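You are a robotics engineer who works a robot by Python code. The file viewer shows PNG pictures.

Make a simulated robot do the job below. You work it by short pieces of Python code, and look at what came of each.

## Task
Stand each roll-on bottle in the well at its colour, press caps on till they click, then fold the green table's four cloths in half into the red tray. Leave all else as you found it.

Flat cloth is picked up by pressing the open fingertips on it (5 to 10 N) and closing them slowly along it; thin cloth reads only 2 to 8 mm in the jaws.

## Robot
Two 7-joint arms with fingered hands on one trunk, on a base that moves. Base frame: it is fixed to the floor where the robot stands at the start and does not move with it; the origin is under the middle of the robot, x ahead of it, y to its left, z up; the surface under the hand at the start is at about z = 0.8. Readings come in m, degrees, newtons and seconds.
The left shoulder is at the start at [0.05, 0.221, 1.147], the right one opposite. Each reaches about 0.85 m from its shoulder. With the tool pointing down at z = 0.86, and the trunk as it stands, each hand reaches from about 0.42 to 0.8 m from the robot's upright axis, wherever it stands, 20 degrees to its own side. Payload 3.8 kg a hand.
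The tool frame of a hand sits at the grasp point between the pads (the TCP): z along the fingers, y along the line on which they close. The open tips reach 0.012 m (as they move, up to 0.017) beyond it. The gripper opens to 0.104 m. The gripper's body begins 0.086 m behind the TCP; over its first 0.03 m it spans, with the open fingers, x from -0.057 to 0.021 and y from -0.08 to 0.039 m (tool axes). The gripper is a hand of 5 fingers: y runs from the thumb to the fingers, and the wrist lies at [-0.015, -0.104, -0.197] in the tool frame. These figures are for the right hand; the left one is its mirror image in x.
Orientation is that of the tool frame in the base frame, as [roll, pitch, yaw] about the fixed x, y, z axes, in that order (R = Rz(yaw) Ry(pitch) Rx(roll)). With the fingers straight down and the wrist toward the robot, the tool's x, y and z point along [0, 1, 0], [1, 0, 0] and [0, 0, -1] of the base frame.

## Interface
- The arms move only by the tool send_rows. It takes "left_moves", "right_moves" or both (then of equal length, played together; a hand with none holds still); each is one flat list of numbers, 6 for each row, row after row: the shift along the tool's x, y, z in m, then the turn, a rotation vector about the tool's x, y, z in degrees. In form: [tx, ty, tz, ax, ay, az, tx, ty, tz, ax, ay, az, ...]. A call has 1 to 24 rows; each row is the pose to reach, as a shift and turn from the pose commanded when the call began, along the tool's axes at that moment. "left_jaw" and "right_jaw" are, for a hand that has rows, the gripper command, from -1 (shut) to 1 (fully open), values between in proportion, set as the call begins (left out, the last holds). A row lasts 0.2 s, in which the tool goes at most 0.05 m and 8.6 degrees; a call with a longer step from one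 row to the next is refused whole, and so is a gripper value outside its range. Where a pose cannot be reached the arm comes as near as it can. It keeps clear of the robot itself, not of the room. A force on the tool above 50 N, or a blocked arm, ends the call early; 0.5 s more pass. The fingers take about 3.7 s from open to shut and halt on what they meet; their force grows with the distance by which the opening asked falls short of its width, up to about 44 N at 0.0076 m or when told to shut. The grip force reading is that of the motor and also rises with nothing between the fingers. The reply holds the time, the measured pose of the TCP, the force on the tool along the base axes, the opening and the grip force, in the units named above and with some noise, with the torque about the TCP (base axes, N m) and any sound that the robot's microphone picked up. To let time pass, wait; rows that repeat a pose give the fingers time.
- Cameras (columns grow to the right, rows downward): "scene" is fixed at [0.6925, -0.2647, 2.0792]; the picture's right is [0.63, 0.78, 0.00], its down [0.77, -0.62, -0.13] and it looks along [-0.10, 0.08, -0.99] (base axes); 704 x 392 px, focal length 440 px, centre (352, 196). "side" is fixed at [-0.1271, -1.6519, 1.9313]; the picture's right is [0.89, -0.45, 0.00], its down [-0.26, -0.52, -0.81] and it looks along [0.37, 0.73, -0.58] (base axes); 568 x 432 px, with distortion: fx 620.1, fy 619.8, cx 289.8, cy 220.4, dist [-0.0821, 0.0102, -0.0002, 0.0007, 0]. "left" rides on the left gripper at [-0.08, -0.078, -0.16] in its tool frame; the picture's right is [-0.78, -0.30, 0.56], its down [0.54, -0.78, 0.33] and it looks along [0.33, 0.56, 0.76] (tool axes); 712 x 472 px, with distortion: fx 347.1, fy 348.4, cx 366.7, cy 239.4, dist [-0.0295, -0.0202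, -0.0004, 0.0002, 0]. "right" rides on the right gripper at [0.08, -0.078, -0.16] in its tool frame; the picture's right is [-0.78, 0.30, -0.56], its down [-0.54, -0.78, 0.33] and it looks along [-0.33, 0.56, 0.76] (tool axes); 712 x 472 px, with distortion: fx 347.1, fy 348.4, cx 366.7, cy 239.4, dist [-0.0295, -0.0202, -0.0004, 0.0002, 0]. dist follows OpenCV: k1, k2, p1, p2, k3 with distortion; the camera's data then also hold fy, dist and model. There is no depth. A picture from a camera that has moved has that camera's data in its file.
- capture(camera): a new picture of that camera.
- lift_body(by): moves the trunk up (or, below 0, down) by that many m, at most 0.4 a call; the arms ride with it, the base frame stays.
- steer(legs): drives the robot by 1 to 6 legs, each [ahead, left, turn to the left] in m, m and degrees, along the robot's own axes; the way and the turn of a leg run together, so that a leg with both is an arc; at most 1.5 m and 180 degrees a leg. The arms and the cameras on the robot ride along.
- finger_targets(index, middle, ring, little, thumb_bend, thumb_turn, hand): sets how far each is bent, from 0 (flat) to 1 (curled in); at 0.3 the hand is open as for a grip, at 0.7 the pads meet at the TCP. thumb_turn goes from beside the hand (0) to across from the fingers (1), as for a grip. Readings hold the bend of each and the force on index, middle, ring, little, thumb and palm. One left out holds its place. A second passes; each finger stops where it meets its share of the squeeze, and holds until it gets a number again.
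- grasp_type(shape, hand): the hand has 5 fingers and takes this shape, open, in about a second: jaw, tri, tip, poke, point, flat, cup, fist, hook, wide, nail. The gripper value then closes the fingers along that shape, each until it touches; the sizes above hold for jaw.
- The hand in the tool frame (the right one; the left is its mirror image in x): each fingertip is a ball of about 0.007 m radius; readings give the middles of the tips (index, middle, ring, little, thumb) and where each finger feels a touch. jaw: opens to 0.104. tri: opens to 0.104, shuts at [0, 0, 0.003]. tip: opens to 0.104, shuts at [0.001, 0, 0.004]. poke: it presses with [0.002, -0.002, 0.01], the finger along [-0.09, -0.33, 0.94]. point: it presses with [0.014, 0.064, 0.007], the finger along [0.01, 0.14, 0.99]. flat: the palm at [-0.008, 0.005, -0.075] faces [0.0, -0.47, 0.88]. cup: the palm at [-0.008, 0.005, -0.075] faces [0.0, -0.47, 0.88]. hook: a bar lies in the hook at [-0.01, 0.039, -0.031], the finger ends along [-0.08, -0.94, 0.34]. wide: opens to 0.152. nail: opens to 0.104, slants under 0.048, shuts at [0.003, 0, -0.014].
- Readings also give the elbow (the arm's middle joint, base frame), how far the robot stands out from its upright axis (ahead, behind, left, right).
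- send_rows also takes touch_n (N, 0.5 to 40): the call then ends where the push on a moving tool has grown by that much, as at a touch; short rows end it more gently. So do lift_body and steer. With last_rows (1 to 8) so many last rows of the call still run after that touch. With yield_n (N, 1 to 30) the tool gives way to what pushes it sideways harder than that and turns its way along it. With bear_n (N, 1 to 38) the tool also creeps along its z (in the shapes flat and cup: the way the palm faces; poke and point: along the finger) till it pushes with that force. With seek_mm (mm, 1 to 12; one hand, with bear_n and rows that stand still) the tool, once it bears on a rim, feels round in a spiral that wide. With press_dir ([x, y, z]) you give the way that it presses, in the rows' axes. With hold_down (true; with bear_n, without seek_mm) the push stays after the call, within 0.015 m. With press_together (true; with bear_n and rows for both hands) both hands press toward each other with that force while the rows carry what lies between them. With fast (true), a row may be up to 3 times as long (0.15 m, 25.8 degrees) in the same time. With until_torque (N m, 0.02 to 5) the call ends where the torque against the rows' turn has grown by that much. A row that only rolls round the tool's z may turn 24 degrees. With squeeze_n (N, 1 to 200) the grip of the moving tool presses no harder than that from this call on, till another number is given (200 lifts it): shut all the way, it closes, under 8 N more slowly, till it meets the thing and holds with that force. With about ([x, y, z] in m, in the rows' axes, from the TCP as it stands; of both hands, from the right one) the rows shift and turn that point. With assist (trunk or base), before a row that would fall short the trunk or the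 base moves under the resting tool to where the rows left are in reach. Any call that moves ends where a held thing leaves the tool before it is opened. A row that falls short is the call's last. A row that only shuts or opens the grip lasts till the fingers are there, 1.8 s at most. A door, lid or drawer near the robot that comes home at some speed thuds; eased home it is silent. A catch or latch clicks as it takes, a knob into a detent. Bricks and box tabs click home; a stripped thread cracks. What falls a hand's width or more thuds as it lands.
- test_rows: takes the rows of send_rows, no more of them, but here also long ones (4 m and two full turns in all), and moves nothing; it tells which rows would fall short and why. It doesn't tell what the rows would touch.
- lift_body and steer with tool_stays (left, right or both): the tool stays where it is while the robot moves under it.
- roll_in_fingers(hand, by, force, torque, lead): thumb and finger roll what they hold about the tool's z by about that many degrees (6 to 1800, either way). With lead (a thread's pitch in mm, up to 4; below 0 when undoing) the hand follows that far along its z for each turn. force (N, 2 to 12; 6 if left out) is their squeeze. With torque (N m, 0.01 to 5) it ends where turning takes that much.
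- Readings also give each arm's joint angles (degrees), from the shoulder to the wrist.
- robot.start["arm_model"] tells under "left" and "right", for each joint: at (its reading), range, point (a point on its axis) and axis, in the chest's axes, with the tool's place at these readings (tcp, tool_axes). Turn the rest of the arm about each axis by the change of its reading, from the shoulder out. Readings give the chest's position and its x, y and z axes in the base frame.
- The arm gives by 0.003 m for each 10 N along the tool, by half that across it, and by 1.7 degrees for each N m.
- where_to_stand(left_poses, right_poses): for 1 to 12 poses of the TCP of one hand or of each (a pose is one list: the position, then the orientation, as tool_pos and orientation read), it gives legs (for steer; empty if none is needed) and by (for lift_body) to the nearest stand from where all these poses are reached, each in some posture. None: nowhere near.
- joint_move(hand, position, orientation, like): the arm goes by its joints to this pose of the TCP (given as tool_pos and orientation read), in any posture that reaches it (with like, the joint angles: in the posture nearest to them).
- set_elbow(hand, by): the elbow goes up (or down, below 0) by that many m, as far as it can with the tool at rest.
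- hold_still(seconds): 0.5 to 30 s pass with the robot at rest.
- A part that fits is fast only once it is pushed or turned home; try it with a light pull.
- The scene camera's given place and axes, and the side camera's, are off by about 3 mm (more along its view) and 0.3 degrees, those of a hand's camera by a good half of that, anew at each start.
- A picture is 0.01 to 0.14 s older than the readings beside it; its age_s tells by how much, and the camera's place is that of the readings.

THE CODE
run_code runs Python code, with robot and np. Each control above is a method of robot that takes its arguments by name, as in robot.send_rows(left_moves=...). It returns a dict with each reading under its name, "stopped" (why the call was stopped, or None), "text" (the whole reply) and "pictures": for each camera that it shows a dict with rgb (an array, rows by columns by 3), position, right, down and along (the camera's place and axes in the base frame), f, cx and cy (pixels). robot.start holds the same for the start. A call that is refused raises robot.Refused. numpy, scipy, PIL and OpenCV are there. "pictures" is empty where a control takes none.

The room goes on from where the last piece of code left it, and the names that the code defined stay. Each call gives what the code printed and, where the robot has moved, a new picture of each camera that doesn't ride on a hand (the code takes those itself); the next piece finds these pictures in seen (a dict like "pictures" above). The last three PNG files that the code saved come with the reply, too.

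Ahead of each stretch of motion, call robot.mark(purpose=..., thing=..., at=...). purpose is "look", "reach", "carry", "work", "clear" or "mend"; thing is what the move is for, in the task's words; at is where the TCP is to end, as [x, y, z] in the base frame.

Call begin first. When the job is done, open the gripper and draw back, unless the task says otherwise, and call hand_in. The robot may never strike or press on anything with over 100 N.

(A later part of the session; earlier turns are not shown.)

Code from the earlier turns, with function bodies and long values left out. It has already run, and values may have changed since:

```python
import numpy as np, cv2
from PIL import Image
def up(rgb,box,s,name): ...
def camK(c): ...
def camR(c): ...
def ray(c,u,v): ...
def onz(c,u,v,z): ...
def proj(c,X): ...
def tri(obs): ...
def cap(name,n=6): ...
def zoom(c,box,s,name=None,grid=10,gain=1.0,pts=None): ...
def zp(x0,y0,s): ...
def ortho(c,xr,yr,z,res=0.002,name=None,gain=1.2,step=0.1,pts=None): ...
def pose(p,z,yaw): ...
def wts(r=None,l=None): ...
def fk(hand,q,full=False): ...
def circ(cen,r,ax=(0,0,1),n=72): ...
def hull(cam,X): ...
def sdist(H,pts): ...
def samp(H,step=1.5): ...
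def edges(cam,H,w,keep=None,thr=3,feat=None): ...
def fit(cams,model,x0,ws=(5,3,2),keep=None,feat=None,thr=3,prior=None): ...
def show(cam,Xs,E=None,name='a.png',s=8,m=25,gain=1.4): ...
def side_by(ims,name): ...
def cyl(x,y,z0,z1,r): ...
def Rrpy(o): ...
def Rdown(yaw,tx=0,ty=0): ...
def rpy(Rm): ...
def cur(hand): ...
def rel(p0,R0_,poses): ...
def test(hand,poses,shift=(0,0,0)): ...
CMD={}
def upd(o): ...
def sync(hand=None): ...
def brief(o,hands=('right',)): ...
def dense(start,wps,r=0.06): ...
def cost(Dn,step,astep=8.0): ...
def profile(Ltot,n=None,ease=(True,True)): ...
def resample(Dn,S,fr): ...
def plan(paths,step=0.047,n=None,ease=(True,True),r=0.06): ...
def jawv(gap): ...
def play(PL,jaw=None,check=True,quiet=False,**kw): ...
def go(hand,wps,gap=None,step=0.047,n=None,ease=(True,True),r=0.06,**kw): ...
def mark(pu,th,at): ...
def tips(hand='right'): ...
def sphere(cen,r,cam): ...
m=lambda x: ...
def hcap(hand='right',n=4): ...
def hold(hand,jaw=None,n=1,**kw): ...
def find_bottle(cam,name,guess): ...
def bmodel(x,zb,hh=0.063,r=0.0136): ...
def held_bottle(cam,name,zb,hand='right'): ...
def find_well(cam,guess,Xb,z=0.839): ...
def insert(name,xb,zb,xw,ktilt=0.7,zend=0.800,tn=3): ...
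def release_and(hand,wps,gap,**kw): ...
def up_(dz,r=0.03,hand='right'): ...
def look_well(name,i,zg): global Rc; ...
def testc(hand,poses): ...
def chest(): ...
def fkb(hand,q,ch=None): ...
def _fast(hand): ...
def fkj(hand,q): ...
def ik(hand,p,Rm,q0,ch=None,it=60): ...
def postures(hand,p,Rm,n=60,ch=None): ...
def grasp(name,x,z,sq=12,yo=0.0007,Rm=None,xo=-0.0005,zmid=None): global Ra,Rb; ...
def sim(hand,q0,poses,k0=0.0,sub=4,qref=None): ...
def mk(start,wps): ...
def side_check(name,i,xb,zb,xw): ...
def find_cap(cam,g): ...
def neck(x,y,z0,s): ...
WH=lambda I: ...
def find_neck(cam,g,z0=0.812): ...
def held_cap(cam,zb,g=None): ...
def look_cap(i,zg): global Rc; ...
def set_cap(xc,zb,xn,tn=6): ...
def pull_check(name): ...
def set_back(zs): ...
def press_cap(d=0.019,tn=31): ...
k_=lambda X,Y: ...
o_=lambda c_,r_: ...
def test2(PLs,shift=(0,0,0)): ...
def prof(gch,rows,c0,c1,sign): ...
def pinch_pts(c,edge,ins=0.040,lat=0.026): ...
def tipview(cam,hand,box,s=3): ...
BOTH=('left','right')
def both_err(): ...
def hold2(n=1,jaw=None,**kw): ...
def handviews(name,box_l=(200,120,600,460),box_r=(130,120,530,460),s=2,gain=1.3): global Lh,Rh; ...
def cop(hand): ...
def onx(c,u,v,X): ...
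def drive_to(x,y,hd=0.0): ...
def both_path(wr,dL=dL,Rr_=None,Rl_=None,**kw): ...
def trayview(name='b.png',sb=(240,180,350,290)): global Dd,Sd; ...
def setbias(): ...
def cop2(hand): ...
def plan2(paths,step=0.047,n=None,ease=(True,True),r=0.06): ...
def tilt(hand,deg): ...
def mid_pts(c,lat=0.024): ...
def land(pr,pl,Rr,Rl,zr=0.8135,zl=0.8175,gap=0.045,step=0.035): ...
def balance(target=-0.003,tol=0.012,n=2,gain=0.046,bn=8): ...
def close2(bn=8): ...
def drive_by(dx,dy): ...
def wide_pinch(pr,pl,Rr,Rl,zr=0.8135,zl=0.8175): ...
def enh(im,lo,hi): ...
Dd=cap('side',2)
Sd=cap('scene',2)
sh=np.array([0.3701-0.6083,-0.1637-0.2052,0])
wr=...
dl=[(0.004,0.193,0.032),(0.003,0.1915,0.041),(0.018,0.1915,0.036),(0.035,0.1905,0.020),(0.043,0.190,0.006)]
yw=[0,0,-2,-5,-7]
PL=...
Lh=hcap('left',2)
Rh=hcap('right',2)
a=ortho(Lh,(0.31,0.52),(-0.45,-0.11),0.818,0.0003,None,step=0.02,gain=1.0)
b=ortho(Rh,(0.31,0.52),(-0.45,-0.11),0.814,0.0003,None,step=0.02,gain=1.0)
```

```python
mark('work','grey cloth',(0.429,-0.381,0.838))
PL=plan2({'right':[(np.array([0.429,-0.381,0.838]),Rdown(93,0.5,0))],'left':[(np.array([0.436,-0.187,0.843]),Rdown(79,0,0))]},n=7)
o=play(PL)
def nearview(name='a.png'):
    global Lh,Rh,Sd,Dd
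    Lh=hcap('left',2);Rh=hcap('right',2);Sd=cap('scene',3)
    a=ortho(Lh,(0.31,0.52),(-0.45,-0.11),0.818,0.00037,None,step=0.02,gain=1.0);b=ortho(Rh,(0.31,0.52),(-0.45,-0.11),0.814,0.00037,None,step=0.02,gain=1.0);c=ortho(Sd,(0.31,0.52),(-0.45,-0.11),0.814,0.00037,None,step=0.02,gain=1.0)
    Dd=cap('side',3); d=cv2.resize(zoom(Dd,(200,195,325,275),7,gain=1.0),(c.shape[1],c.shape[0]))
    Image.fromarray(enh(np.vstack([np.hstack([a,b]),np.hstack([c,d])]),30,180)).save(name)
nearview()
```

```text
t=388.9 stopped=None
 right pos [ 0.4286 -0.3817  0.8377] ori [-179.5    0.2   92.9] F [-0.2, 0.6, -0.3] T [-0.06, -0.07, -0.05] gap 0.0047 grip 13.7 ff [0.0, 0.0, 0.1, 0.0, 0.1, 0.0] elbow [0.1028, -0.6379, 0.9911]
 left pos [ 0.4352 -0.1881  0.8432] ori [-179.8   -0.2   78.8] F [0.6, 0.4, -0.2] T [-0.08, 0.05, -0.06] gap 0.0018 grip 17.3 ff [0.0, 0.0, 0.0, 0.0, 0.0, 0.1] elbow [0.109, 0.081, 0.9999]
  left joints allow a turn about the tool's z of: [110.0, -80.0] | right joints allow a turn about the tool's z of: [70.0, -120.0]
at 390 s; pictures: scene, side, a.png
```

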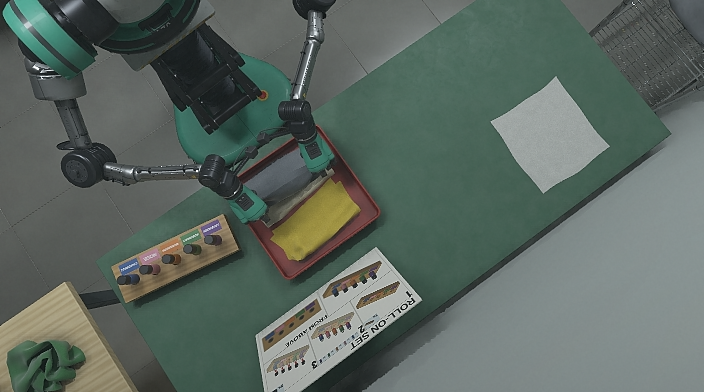

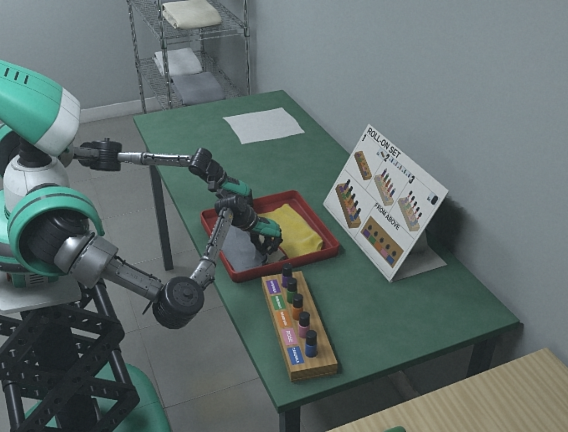

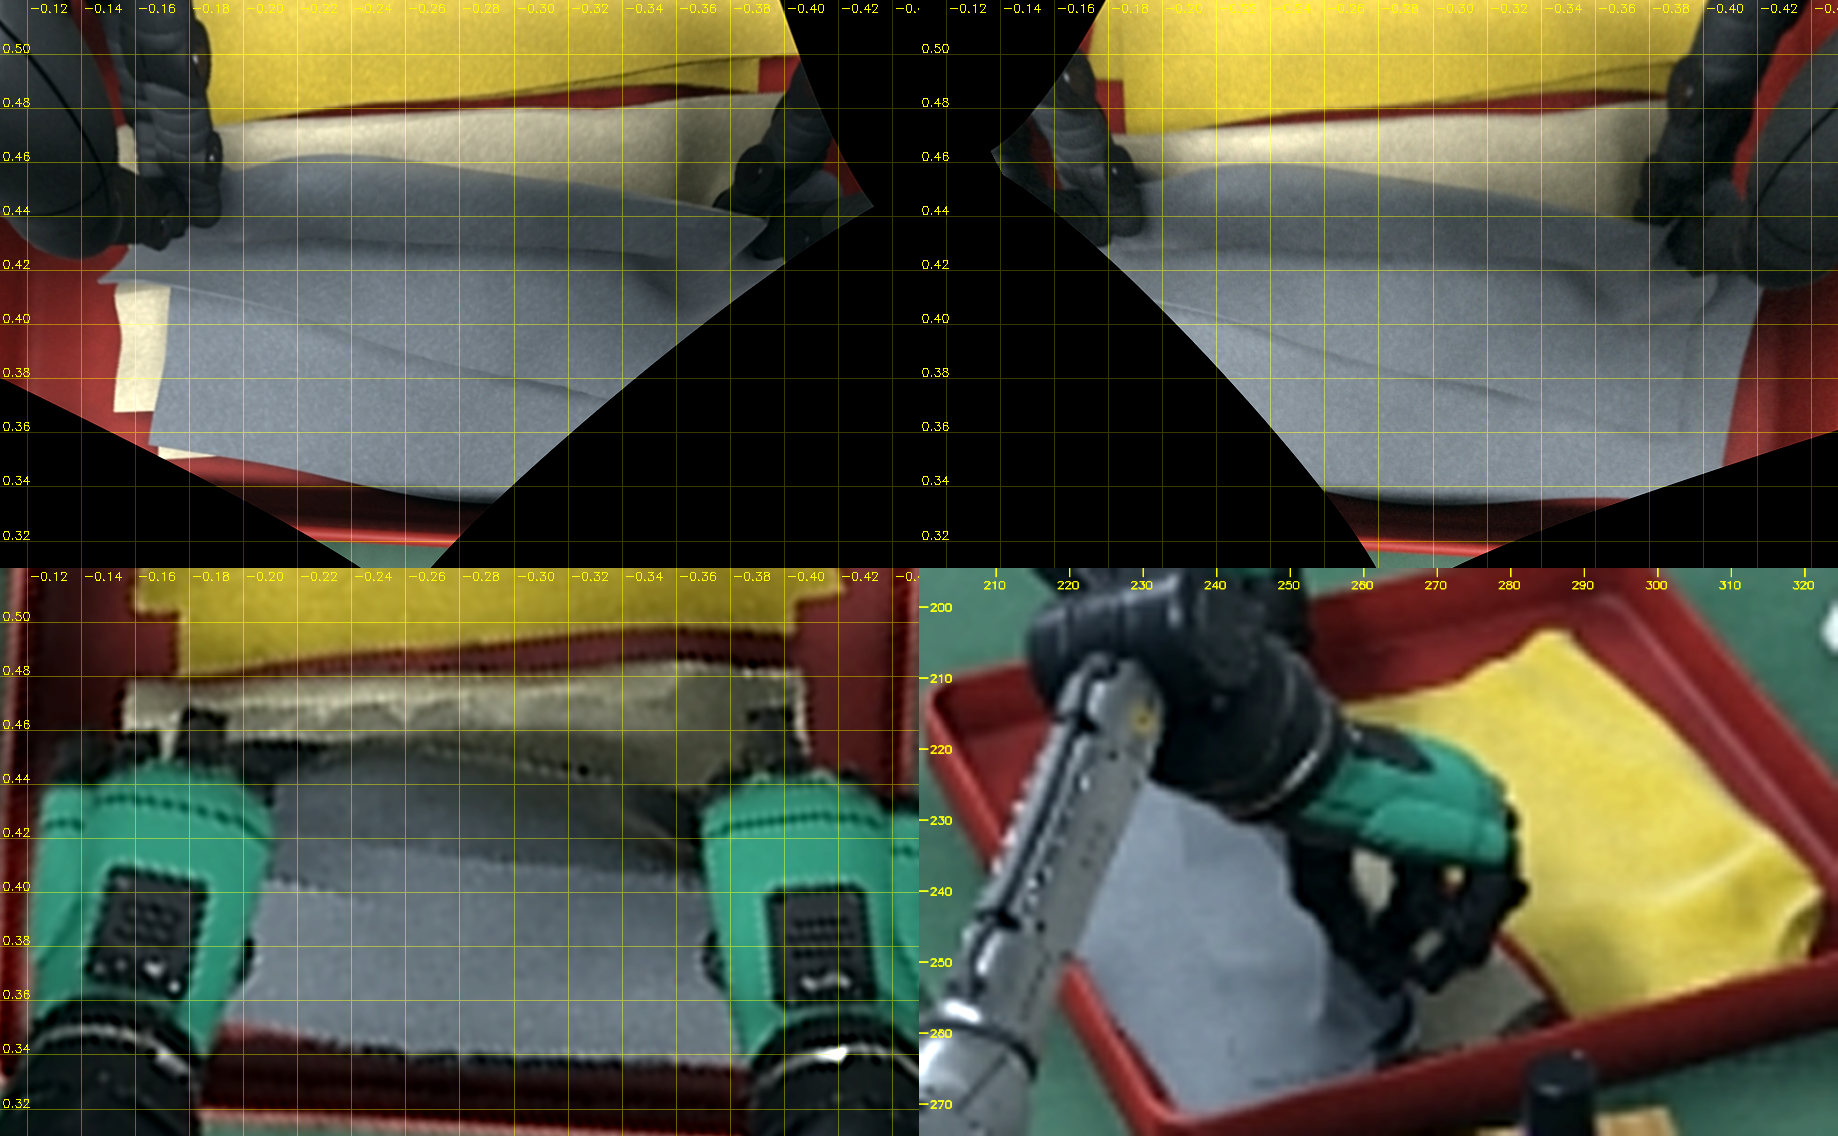

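```python
mark('mend','grey cloth',(0.385,-0.381,0.906))
Rr=Rdown(93,0.5,0);Rl=Rdown(79,0,0)
PL=plan2({'right':[(np.array([0.415,-0.381,0.895]),Rr,0.02),(np.array([0.385,-0.381,0.908]),Rr)],'left':[(np.array([0.428,-0.187,0.908]),Rl,0.02),(np.array([0.378,-0.187,0.920]),Rl)]},step=0.014)
o=play(PL)
Lh=hcap('left',2);Rh=hcap('right',2)
side_by([enh(zoom(Lh,(330,100,712,472),2.4,gain=1.0,grid=50),30,170),enh(zoom(Rh,(0,40,420,472),2.2,gain=1.0,grid=50),30,170)],'b.png'); nearview()
```

```text
t=392.7 stopped=None
 right pos [ 0.3847 -0.3826  0.9081] ori [-179.5    0.1   92.9] F [-0.2, 0.4, -0.4] T [-0.04, -0.05, -0.03] gap 0.0047 grip 14.3 ff [0.0, 0.1, 0.1, 0.0, 0.1, 0.0] elbow [0.101, -0.6591, 1.0091]
 left pos [ 0.3778 -0.1883  0.9203] ori [179.8   0.1  78.9] F [0.8, 0.3, -0.2] T [-0.07, 0.1, -0.05] gap 0.0018 grip 17.9 ff [0.0, 0.0, 0.0, 0.0, 0.0, 0.0] elbow [0.1029, 0.1089, 1.0191]
  left joints allow a turn about the tool's z of: [200.0, -150.0] | right joints allow a turn about the tool's z of: [130.0, -200.0]
at 393 s; pictures: scene, side, b.png, a.png
```

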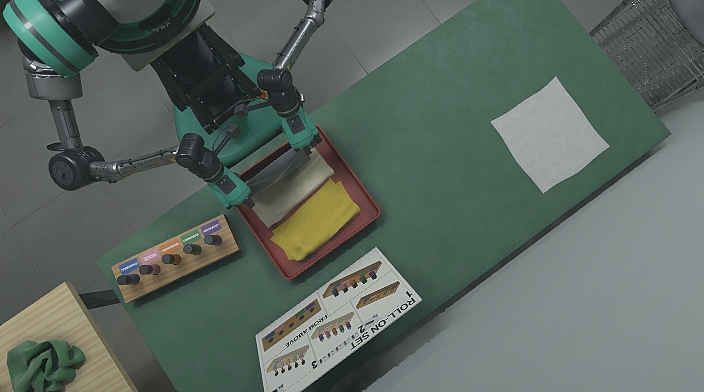

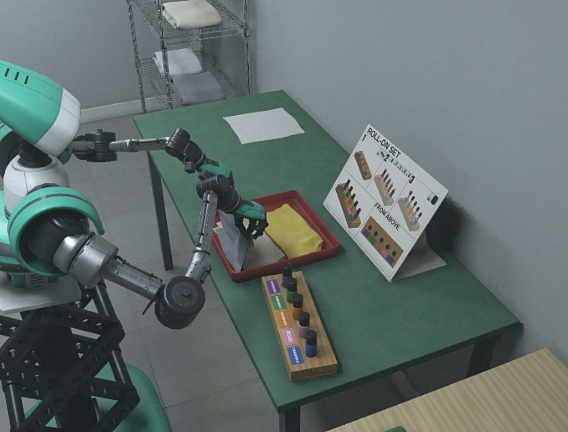

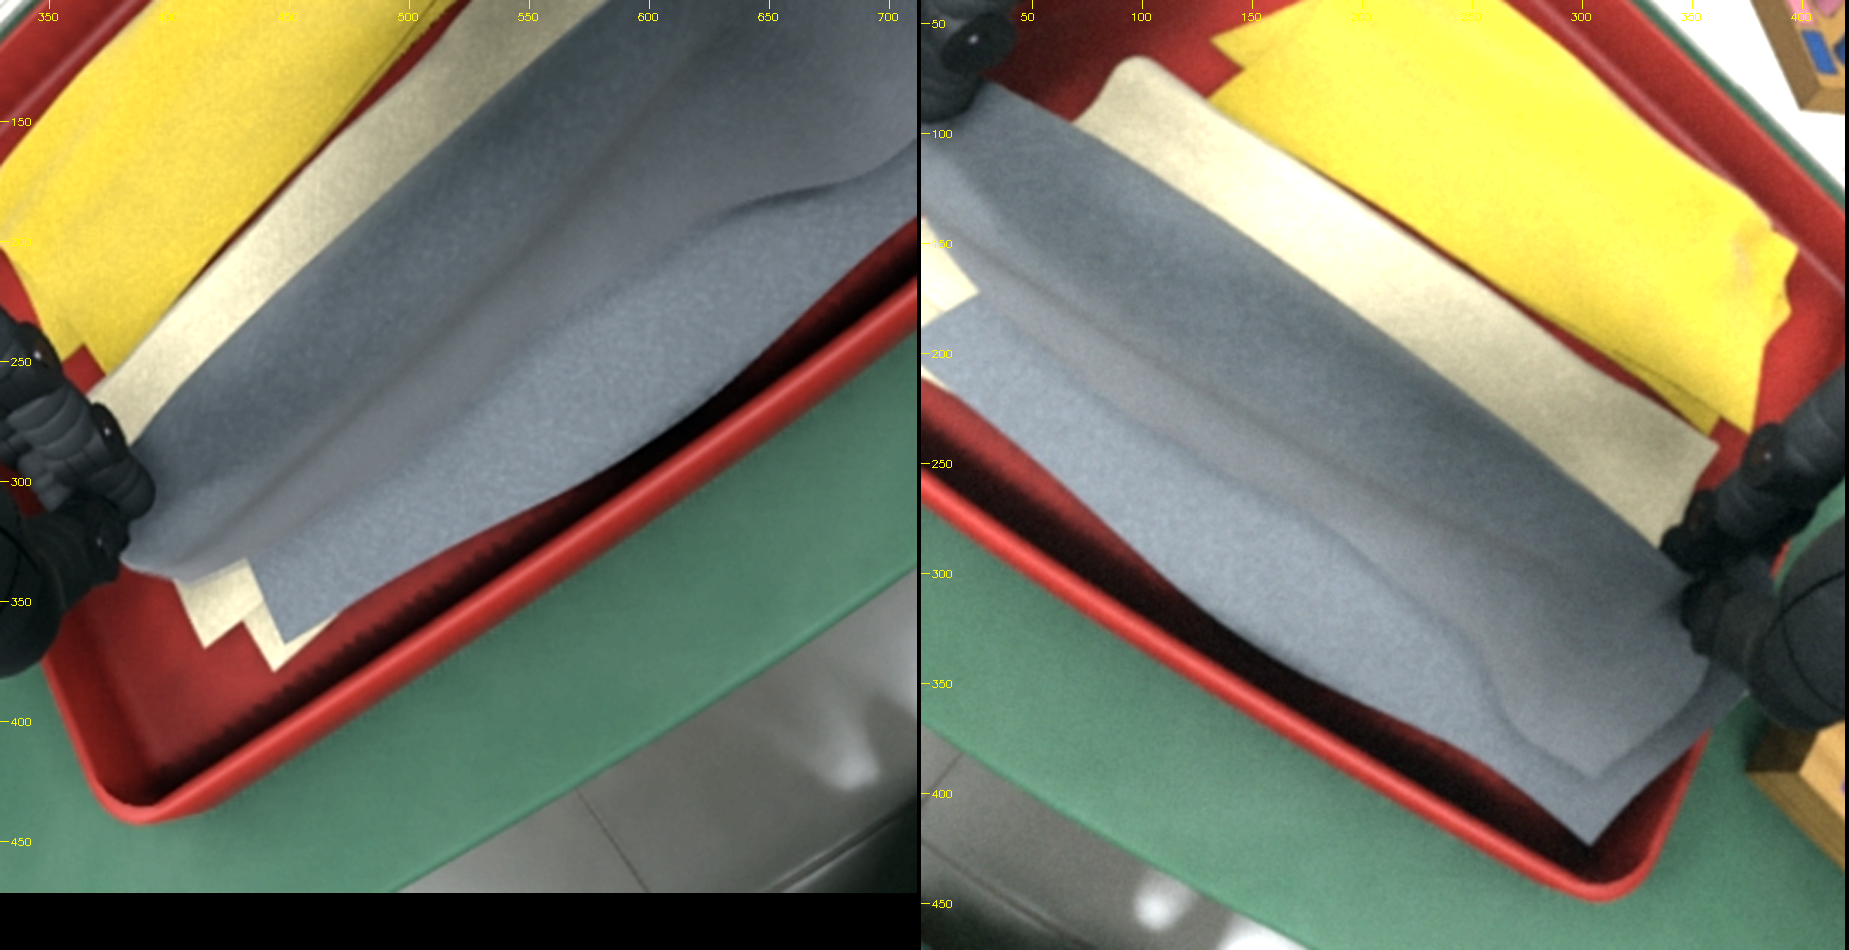

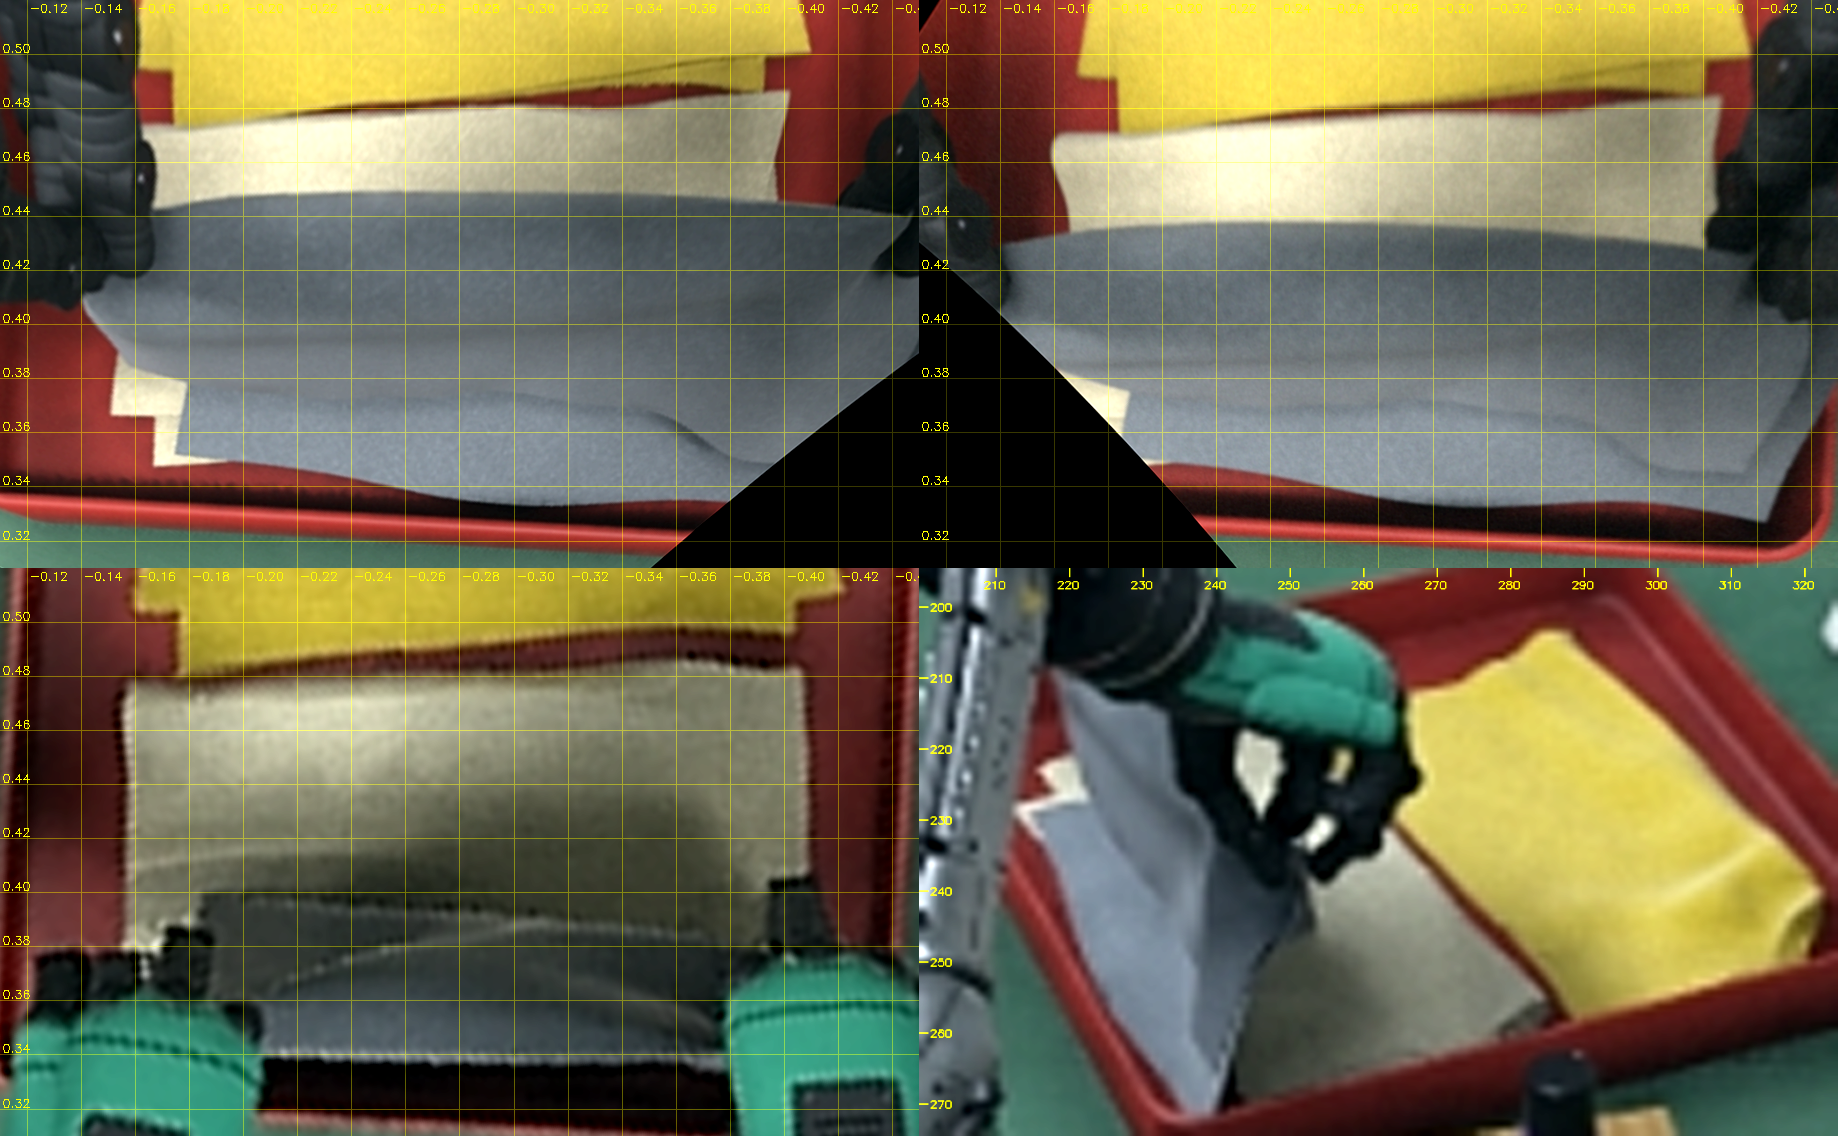

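```python
mark('mend','grey cloth',(0.378,-0.380,0.922))
PL=plan2({'right':[(np.array([0.378,-0.380,0.922]),Rr)],'left':[(np.array([0.356,-0.187,0.938]),Rl)]},step=0.011)
o=play(PL)
Lh=hcap('left',2);Rh=hcap('right',2)
side_by([enh(zoom(Lh,(330,100,712,472),2.4,gain=1.0,grid=50),30,170),enh(zoom(Rh,(0,40,420,472),2.2,gain=1.0,grid=50),30,170)],'b.png'); nearview()
```

```text
t=394.7 stopped=None
 right pos [ 0.3778 -0.3807  0.9219] ori [-179.5    0.1   92.9] F [-0.2, 0.4, -0.5] T [-0.05, -0.06, -0.03] gap 0.0047 grip 14.0 ff [0.0, 0.0, 0.0, 0.0, 0.0, 0.1] elbow [0.103, -0.6592, 1.012]
 left pos [ 0.3554 -0.1881  0.9386] ori [179.8   0.   78.9] F [0.8, 0.5, -0.3] T [-0.09, 0.08, -0.06] gap 0.0018 grip 17.6 ff [0.0, 0.1, 0.1, 0.0, 0.1, 0.0] elbow [0.0999, 0.1149, 1.0231]
  left joints allow a turn about the tool's z of: [210.0, -130.0] | right joints allow a turn about the tool's z of: [130.0, -200.0]
at 395 s; pictures: scene, side, b.png, a.png
```

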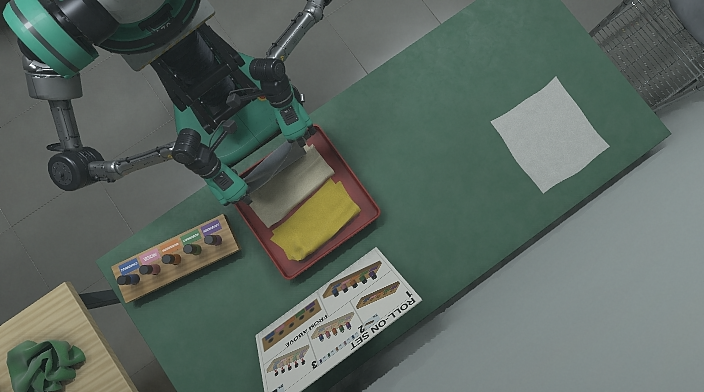

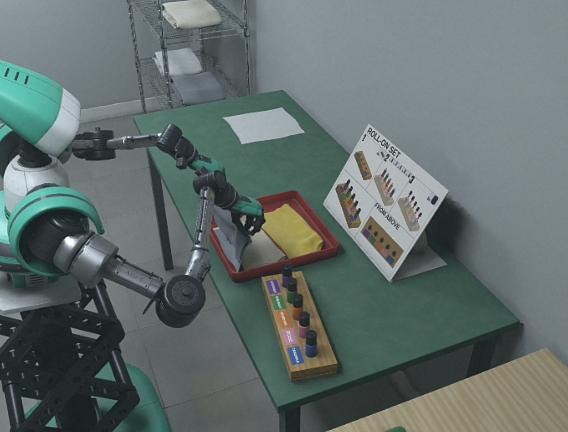

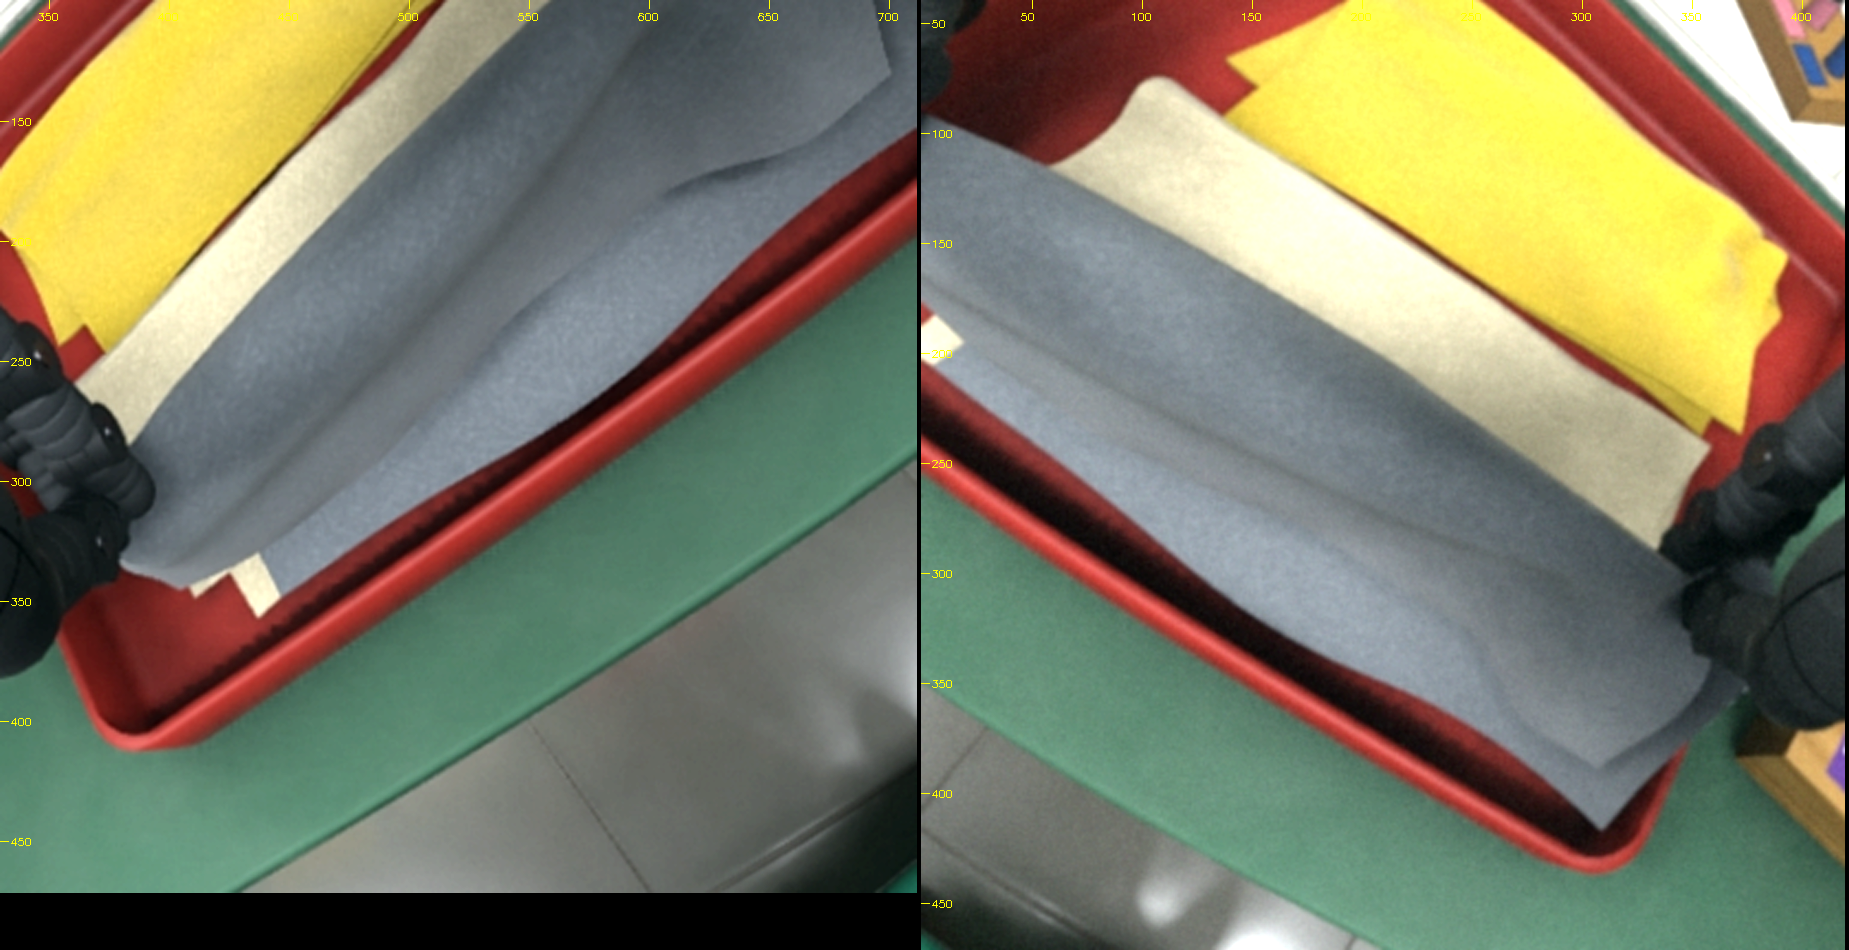

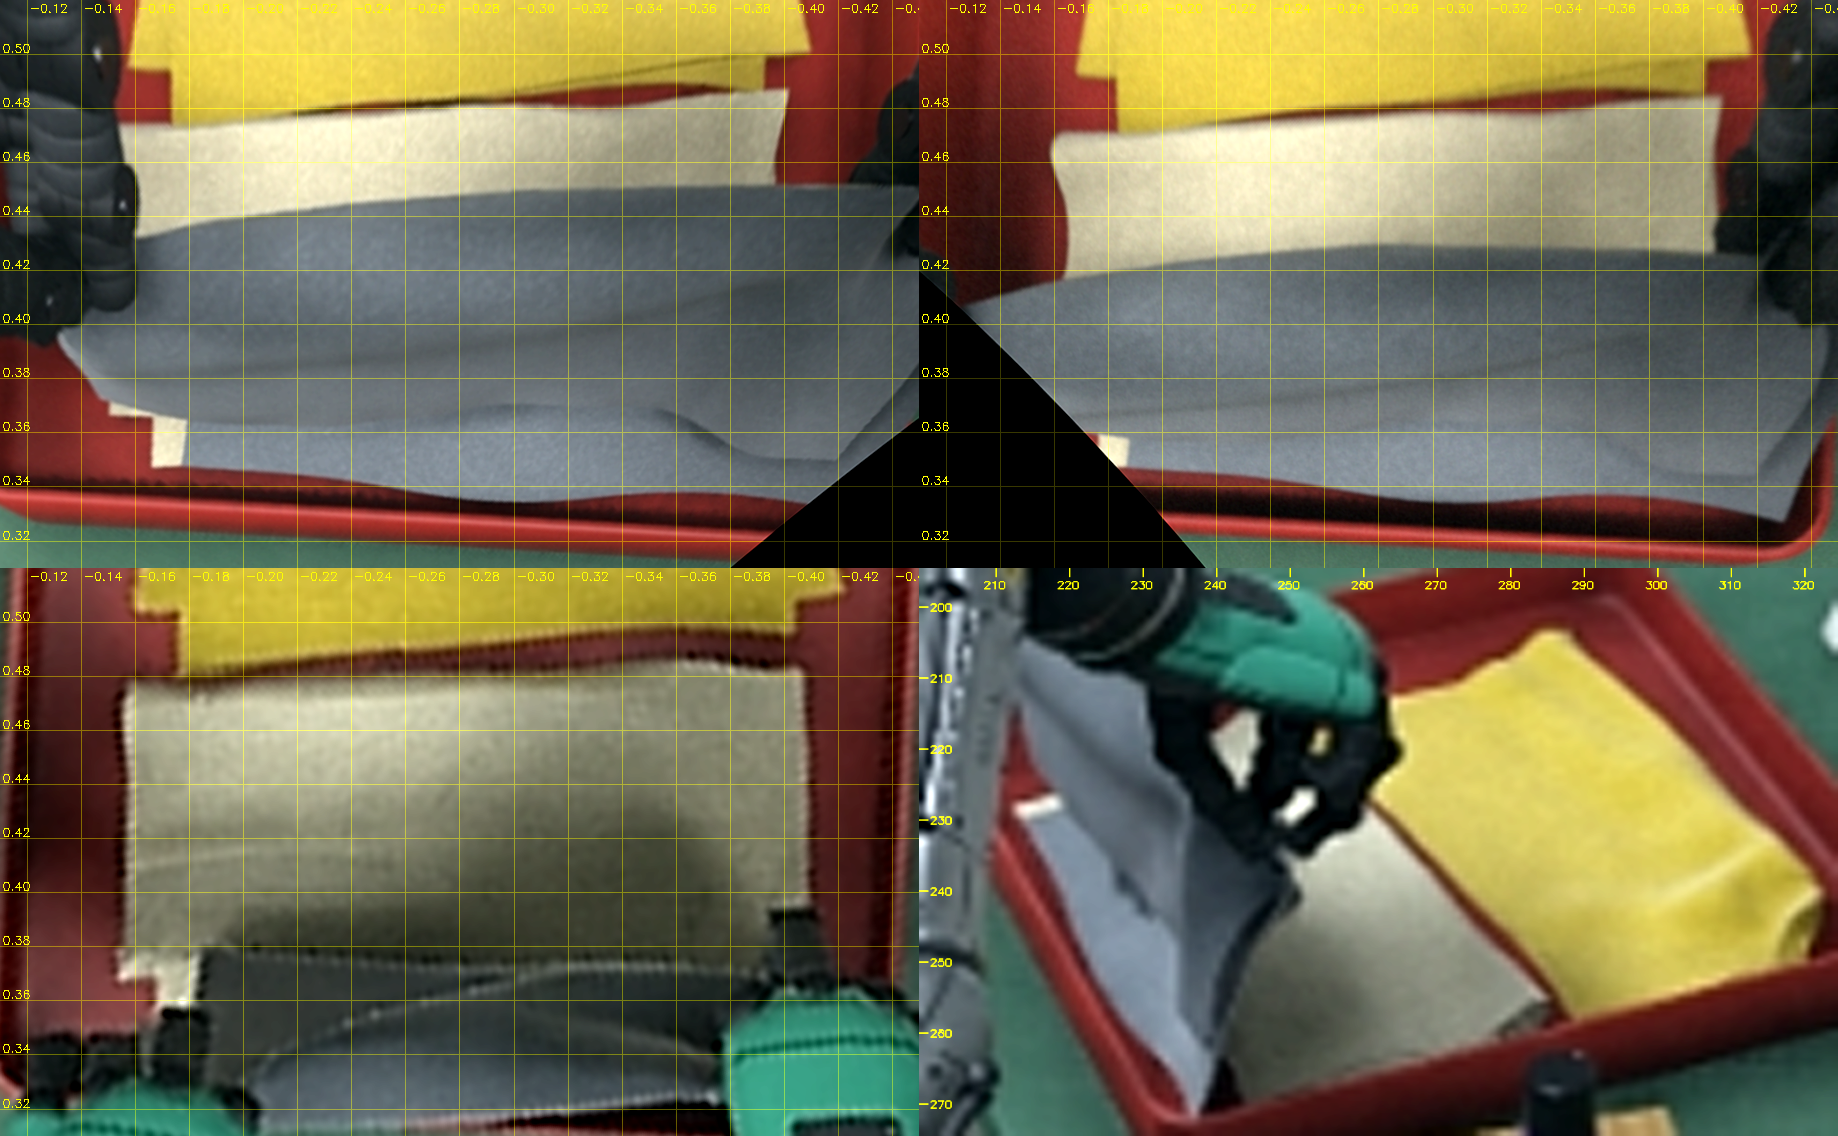

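```python
mark('work','grey cloth',(0.434,-0.388,0.838))
wr=[((0.382,-0.384,0.897),0.008),((0.405,-0.387,0.872),0.01),((0.434,-0.388,0.838),0)]
wl=[(0.357,-0.191,0.898),(0.390,-0.194,0.873),(0.432,-0.194,0.843)]
PL=plan2({'right':[(np.array(p),Rr,r) for p,r in wr],'left':[(np.array(q),Rl,r) for (p,r),q in zip(wr,wl)]},step=0.012)
o=play(PL); nearview()
```

```text
t=397.7 stopped=None
 right pos [ 0.4336 -0.3885  0.8379] ori [-179.6   -0.2   93. ] F [-0.1, 0.6, -0.3] T [-0.09, -0.05, -0.04] gap 0.0047 grip 13.7 ff [0.0, 0.1, 0.0, 0.1, 0.0, 0.1] elbow [0.1021, -0.6419, 0.993]
 left pos [ 0.4314 -0.1956  0.8427] ori [179.9   0.   78.8] F [0.5, 0.3, 0.0] T [-0.05, 0.06, -0.05] gap 0.0018 grip 17.2 ff [0.0, 0.1, 0.0, 0.0, 0.1, 0.0] elbow [0.109, 0.078, 0.996]
  left joints allow a turn about the tool's z of: [110.0, -120.0] | right joints allow a turn about the tool's z of: [120.0, -120.0]
at 398 s; pictures: scene, side, a.png
```

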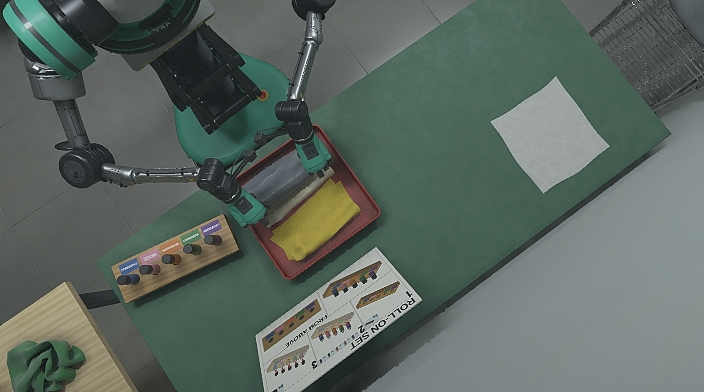

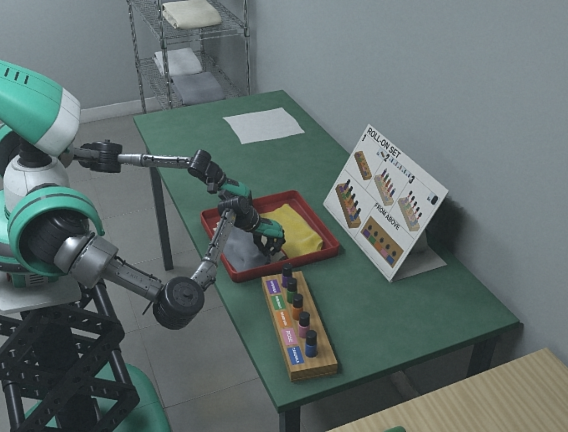

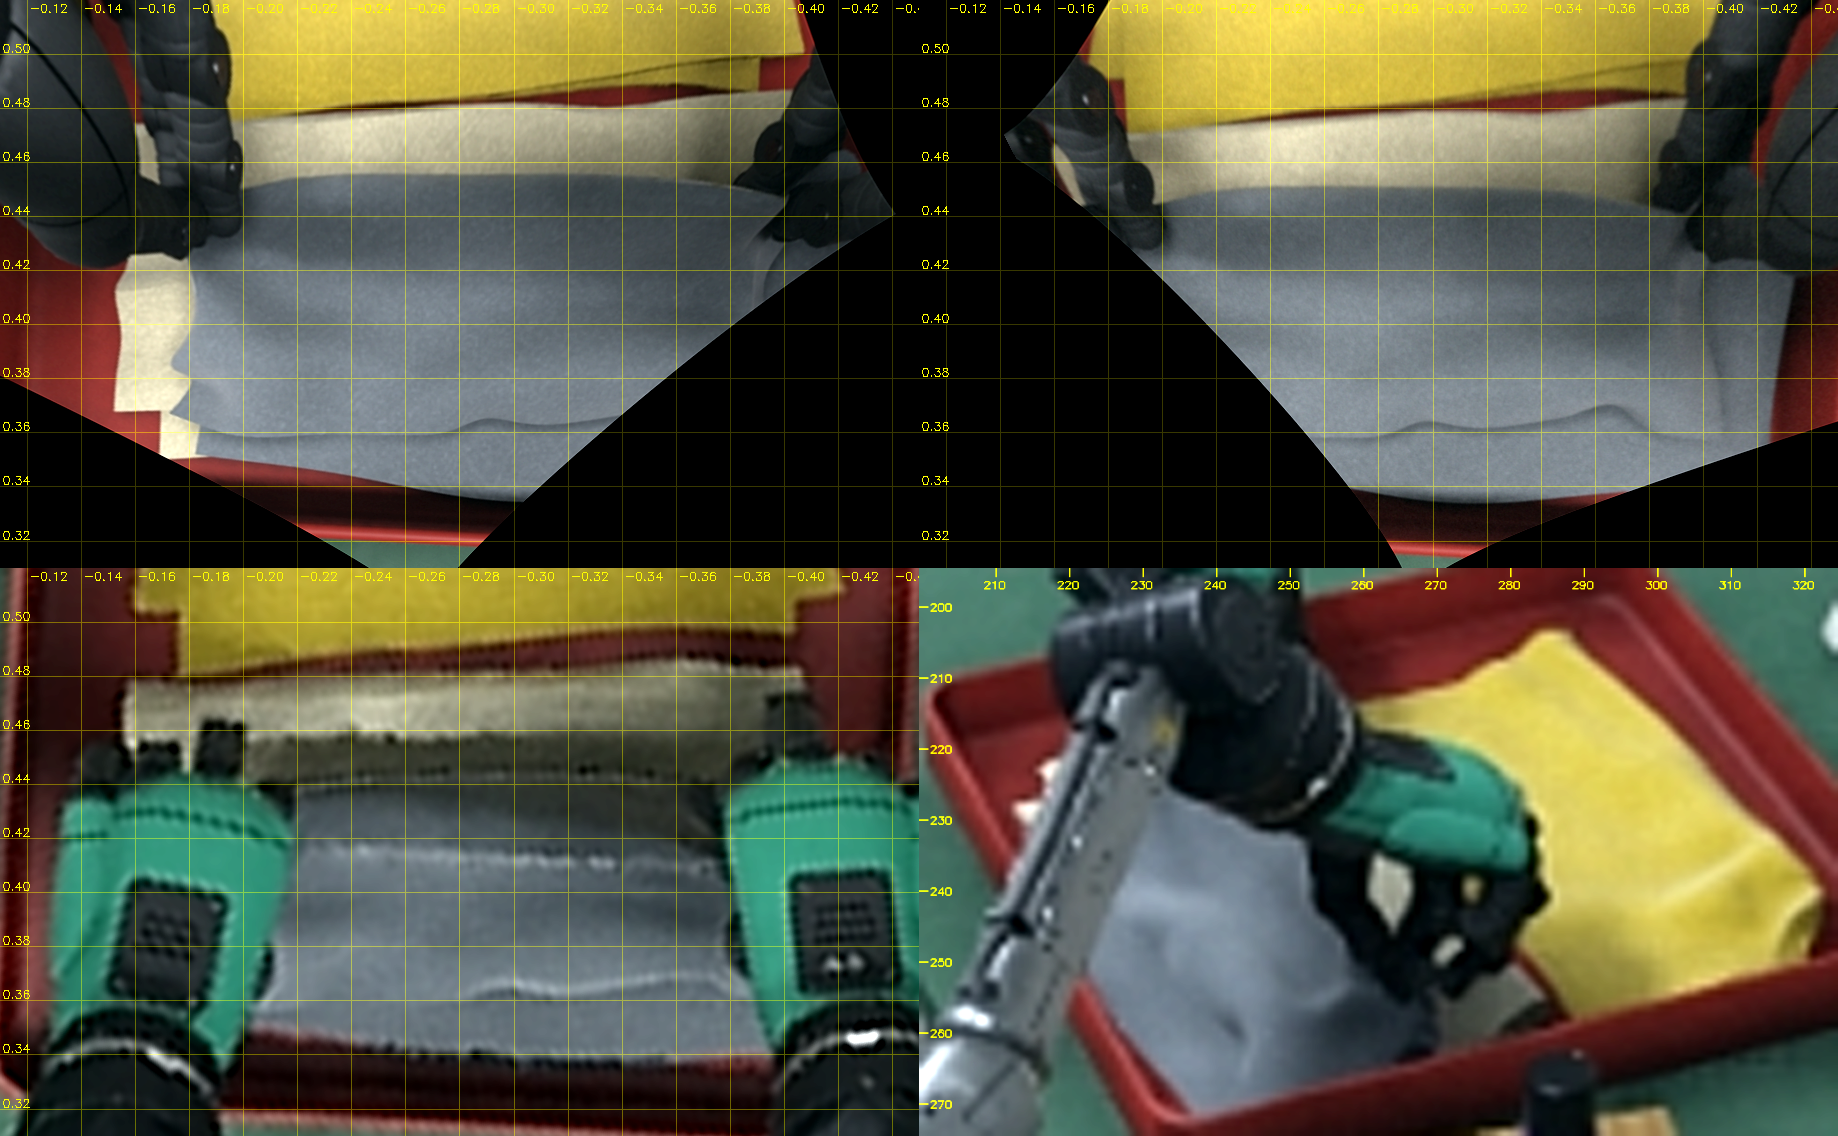

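```python
mark('work','grey cloth',(0.444,-0.386,0.838))
PL=plan2({'right':[(np.array([0.444,-0.386,0.838]),Rr)],'left':[(np.array([0.447,-0.192,0.843]),Rl)]},n=2)
o=play(PL,quiet=True)
mark('clear','grey cloth',(0.47,-0.386,0.905))
o=hold2(1,jaw=jawv(0.024))
Rr=Rdown(92,0.6,0);Rl=Rdown(80,-0.1,0)
PL=plan2({'right':[(np.array([0.446,-0.386,0.89]),CMD['right'][1],0.03),(np.array([0.49,-0.386,0.908]),Rr)],
          'left':[(np.array([0.449,-0.191,0.894]),CMD['left'][1],0.03),(np.array([0.5046,-0.182,0.912]),Rl)]},step=0.03)
o=play(PL,jaw={h_:jawv(0.075) for h_ in BOTH}); nearview()
```

```text
t=400.0 stopped=None
 left pos [ 0.4463 -0.1932  0.8426] ori [179.9   0.   78.8] F [0.5, 0.5, -0.1] T [-0.08, 0.08, -0.06] gap 0.0235 grip 0.0 ff [0.1, 0.0, 0.1, 0.1, 0.1, 0.0] elbow [0.115, 0.0739, 1.0011]
 right pos [ 0.4439 -0.3867  0.8381] ori [-179.7   -0.2   93. ] F [-0.2, 0.3, -0.4] T [-0.04, -0.06, -0.02] gap 0.0267 grip 0.1 ff [0.0, 0.0, 0.0, 0.0, 0.0, 0.0] elbow [0.1069, -0.636, 0.9951]
  left joints allow a turn about the tool's z of: [100.0, -110.0] | right joints allow a turn about the tool's z of: [110.0, -110.0]
t=401.5 stopped=None
 right pos [ 0.4897 -0.3865  0.9077] ori [-179.5    0.    92.2] F [0.0, 0.2, -0.3] T [-0.03, -0.03, -0.02] gap 0.0727 grip 0.1 ff [0.0, 0.0, 0.0, 0.0, 0.0, 0.0] elbow [0.141, -0.6108, 1.03]
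 left pos [ 0.5035 -0.1838  0.912 ] ori [-179.9    0.1   79.7] F [0.5, 0.3, 0.1] T [-0.05, 0.06, -0.05] gap 0.0760 grip 0.0 ff [0.0, 0.0, 0.1, 0.0, 0.0, 0.0] elbow [0.1479, 0.0449, 1.0382]
  left joints allow a turn about the tool's z of: [70.0, -90.0] | right joints allow a turn about the tool's z of: [90.0, -90.0]
at 401 s; pictures: scene, side, a.png
```

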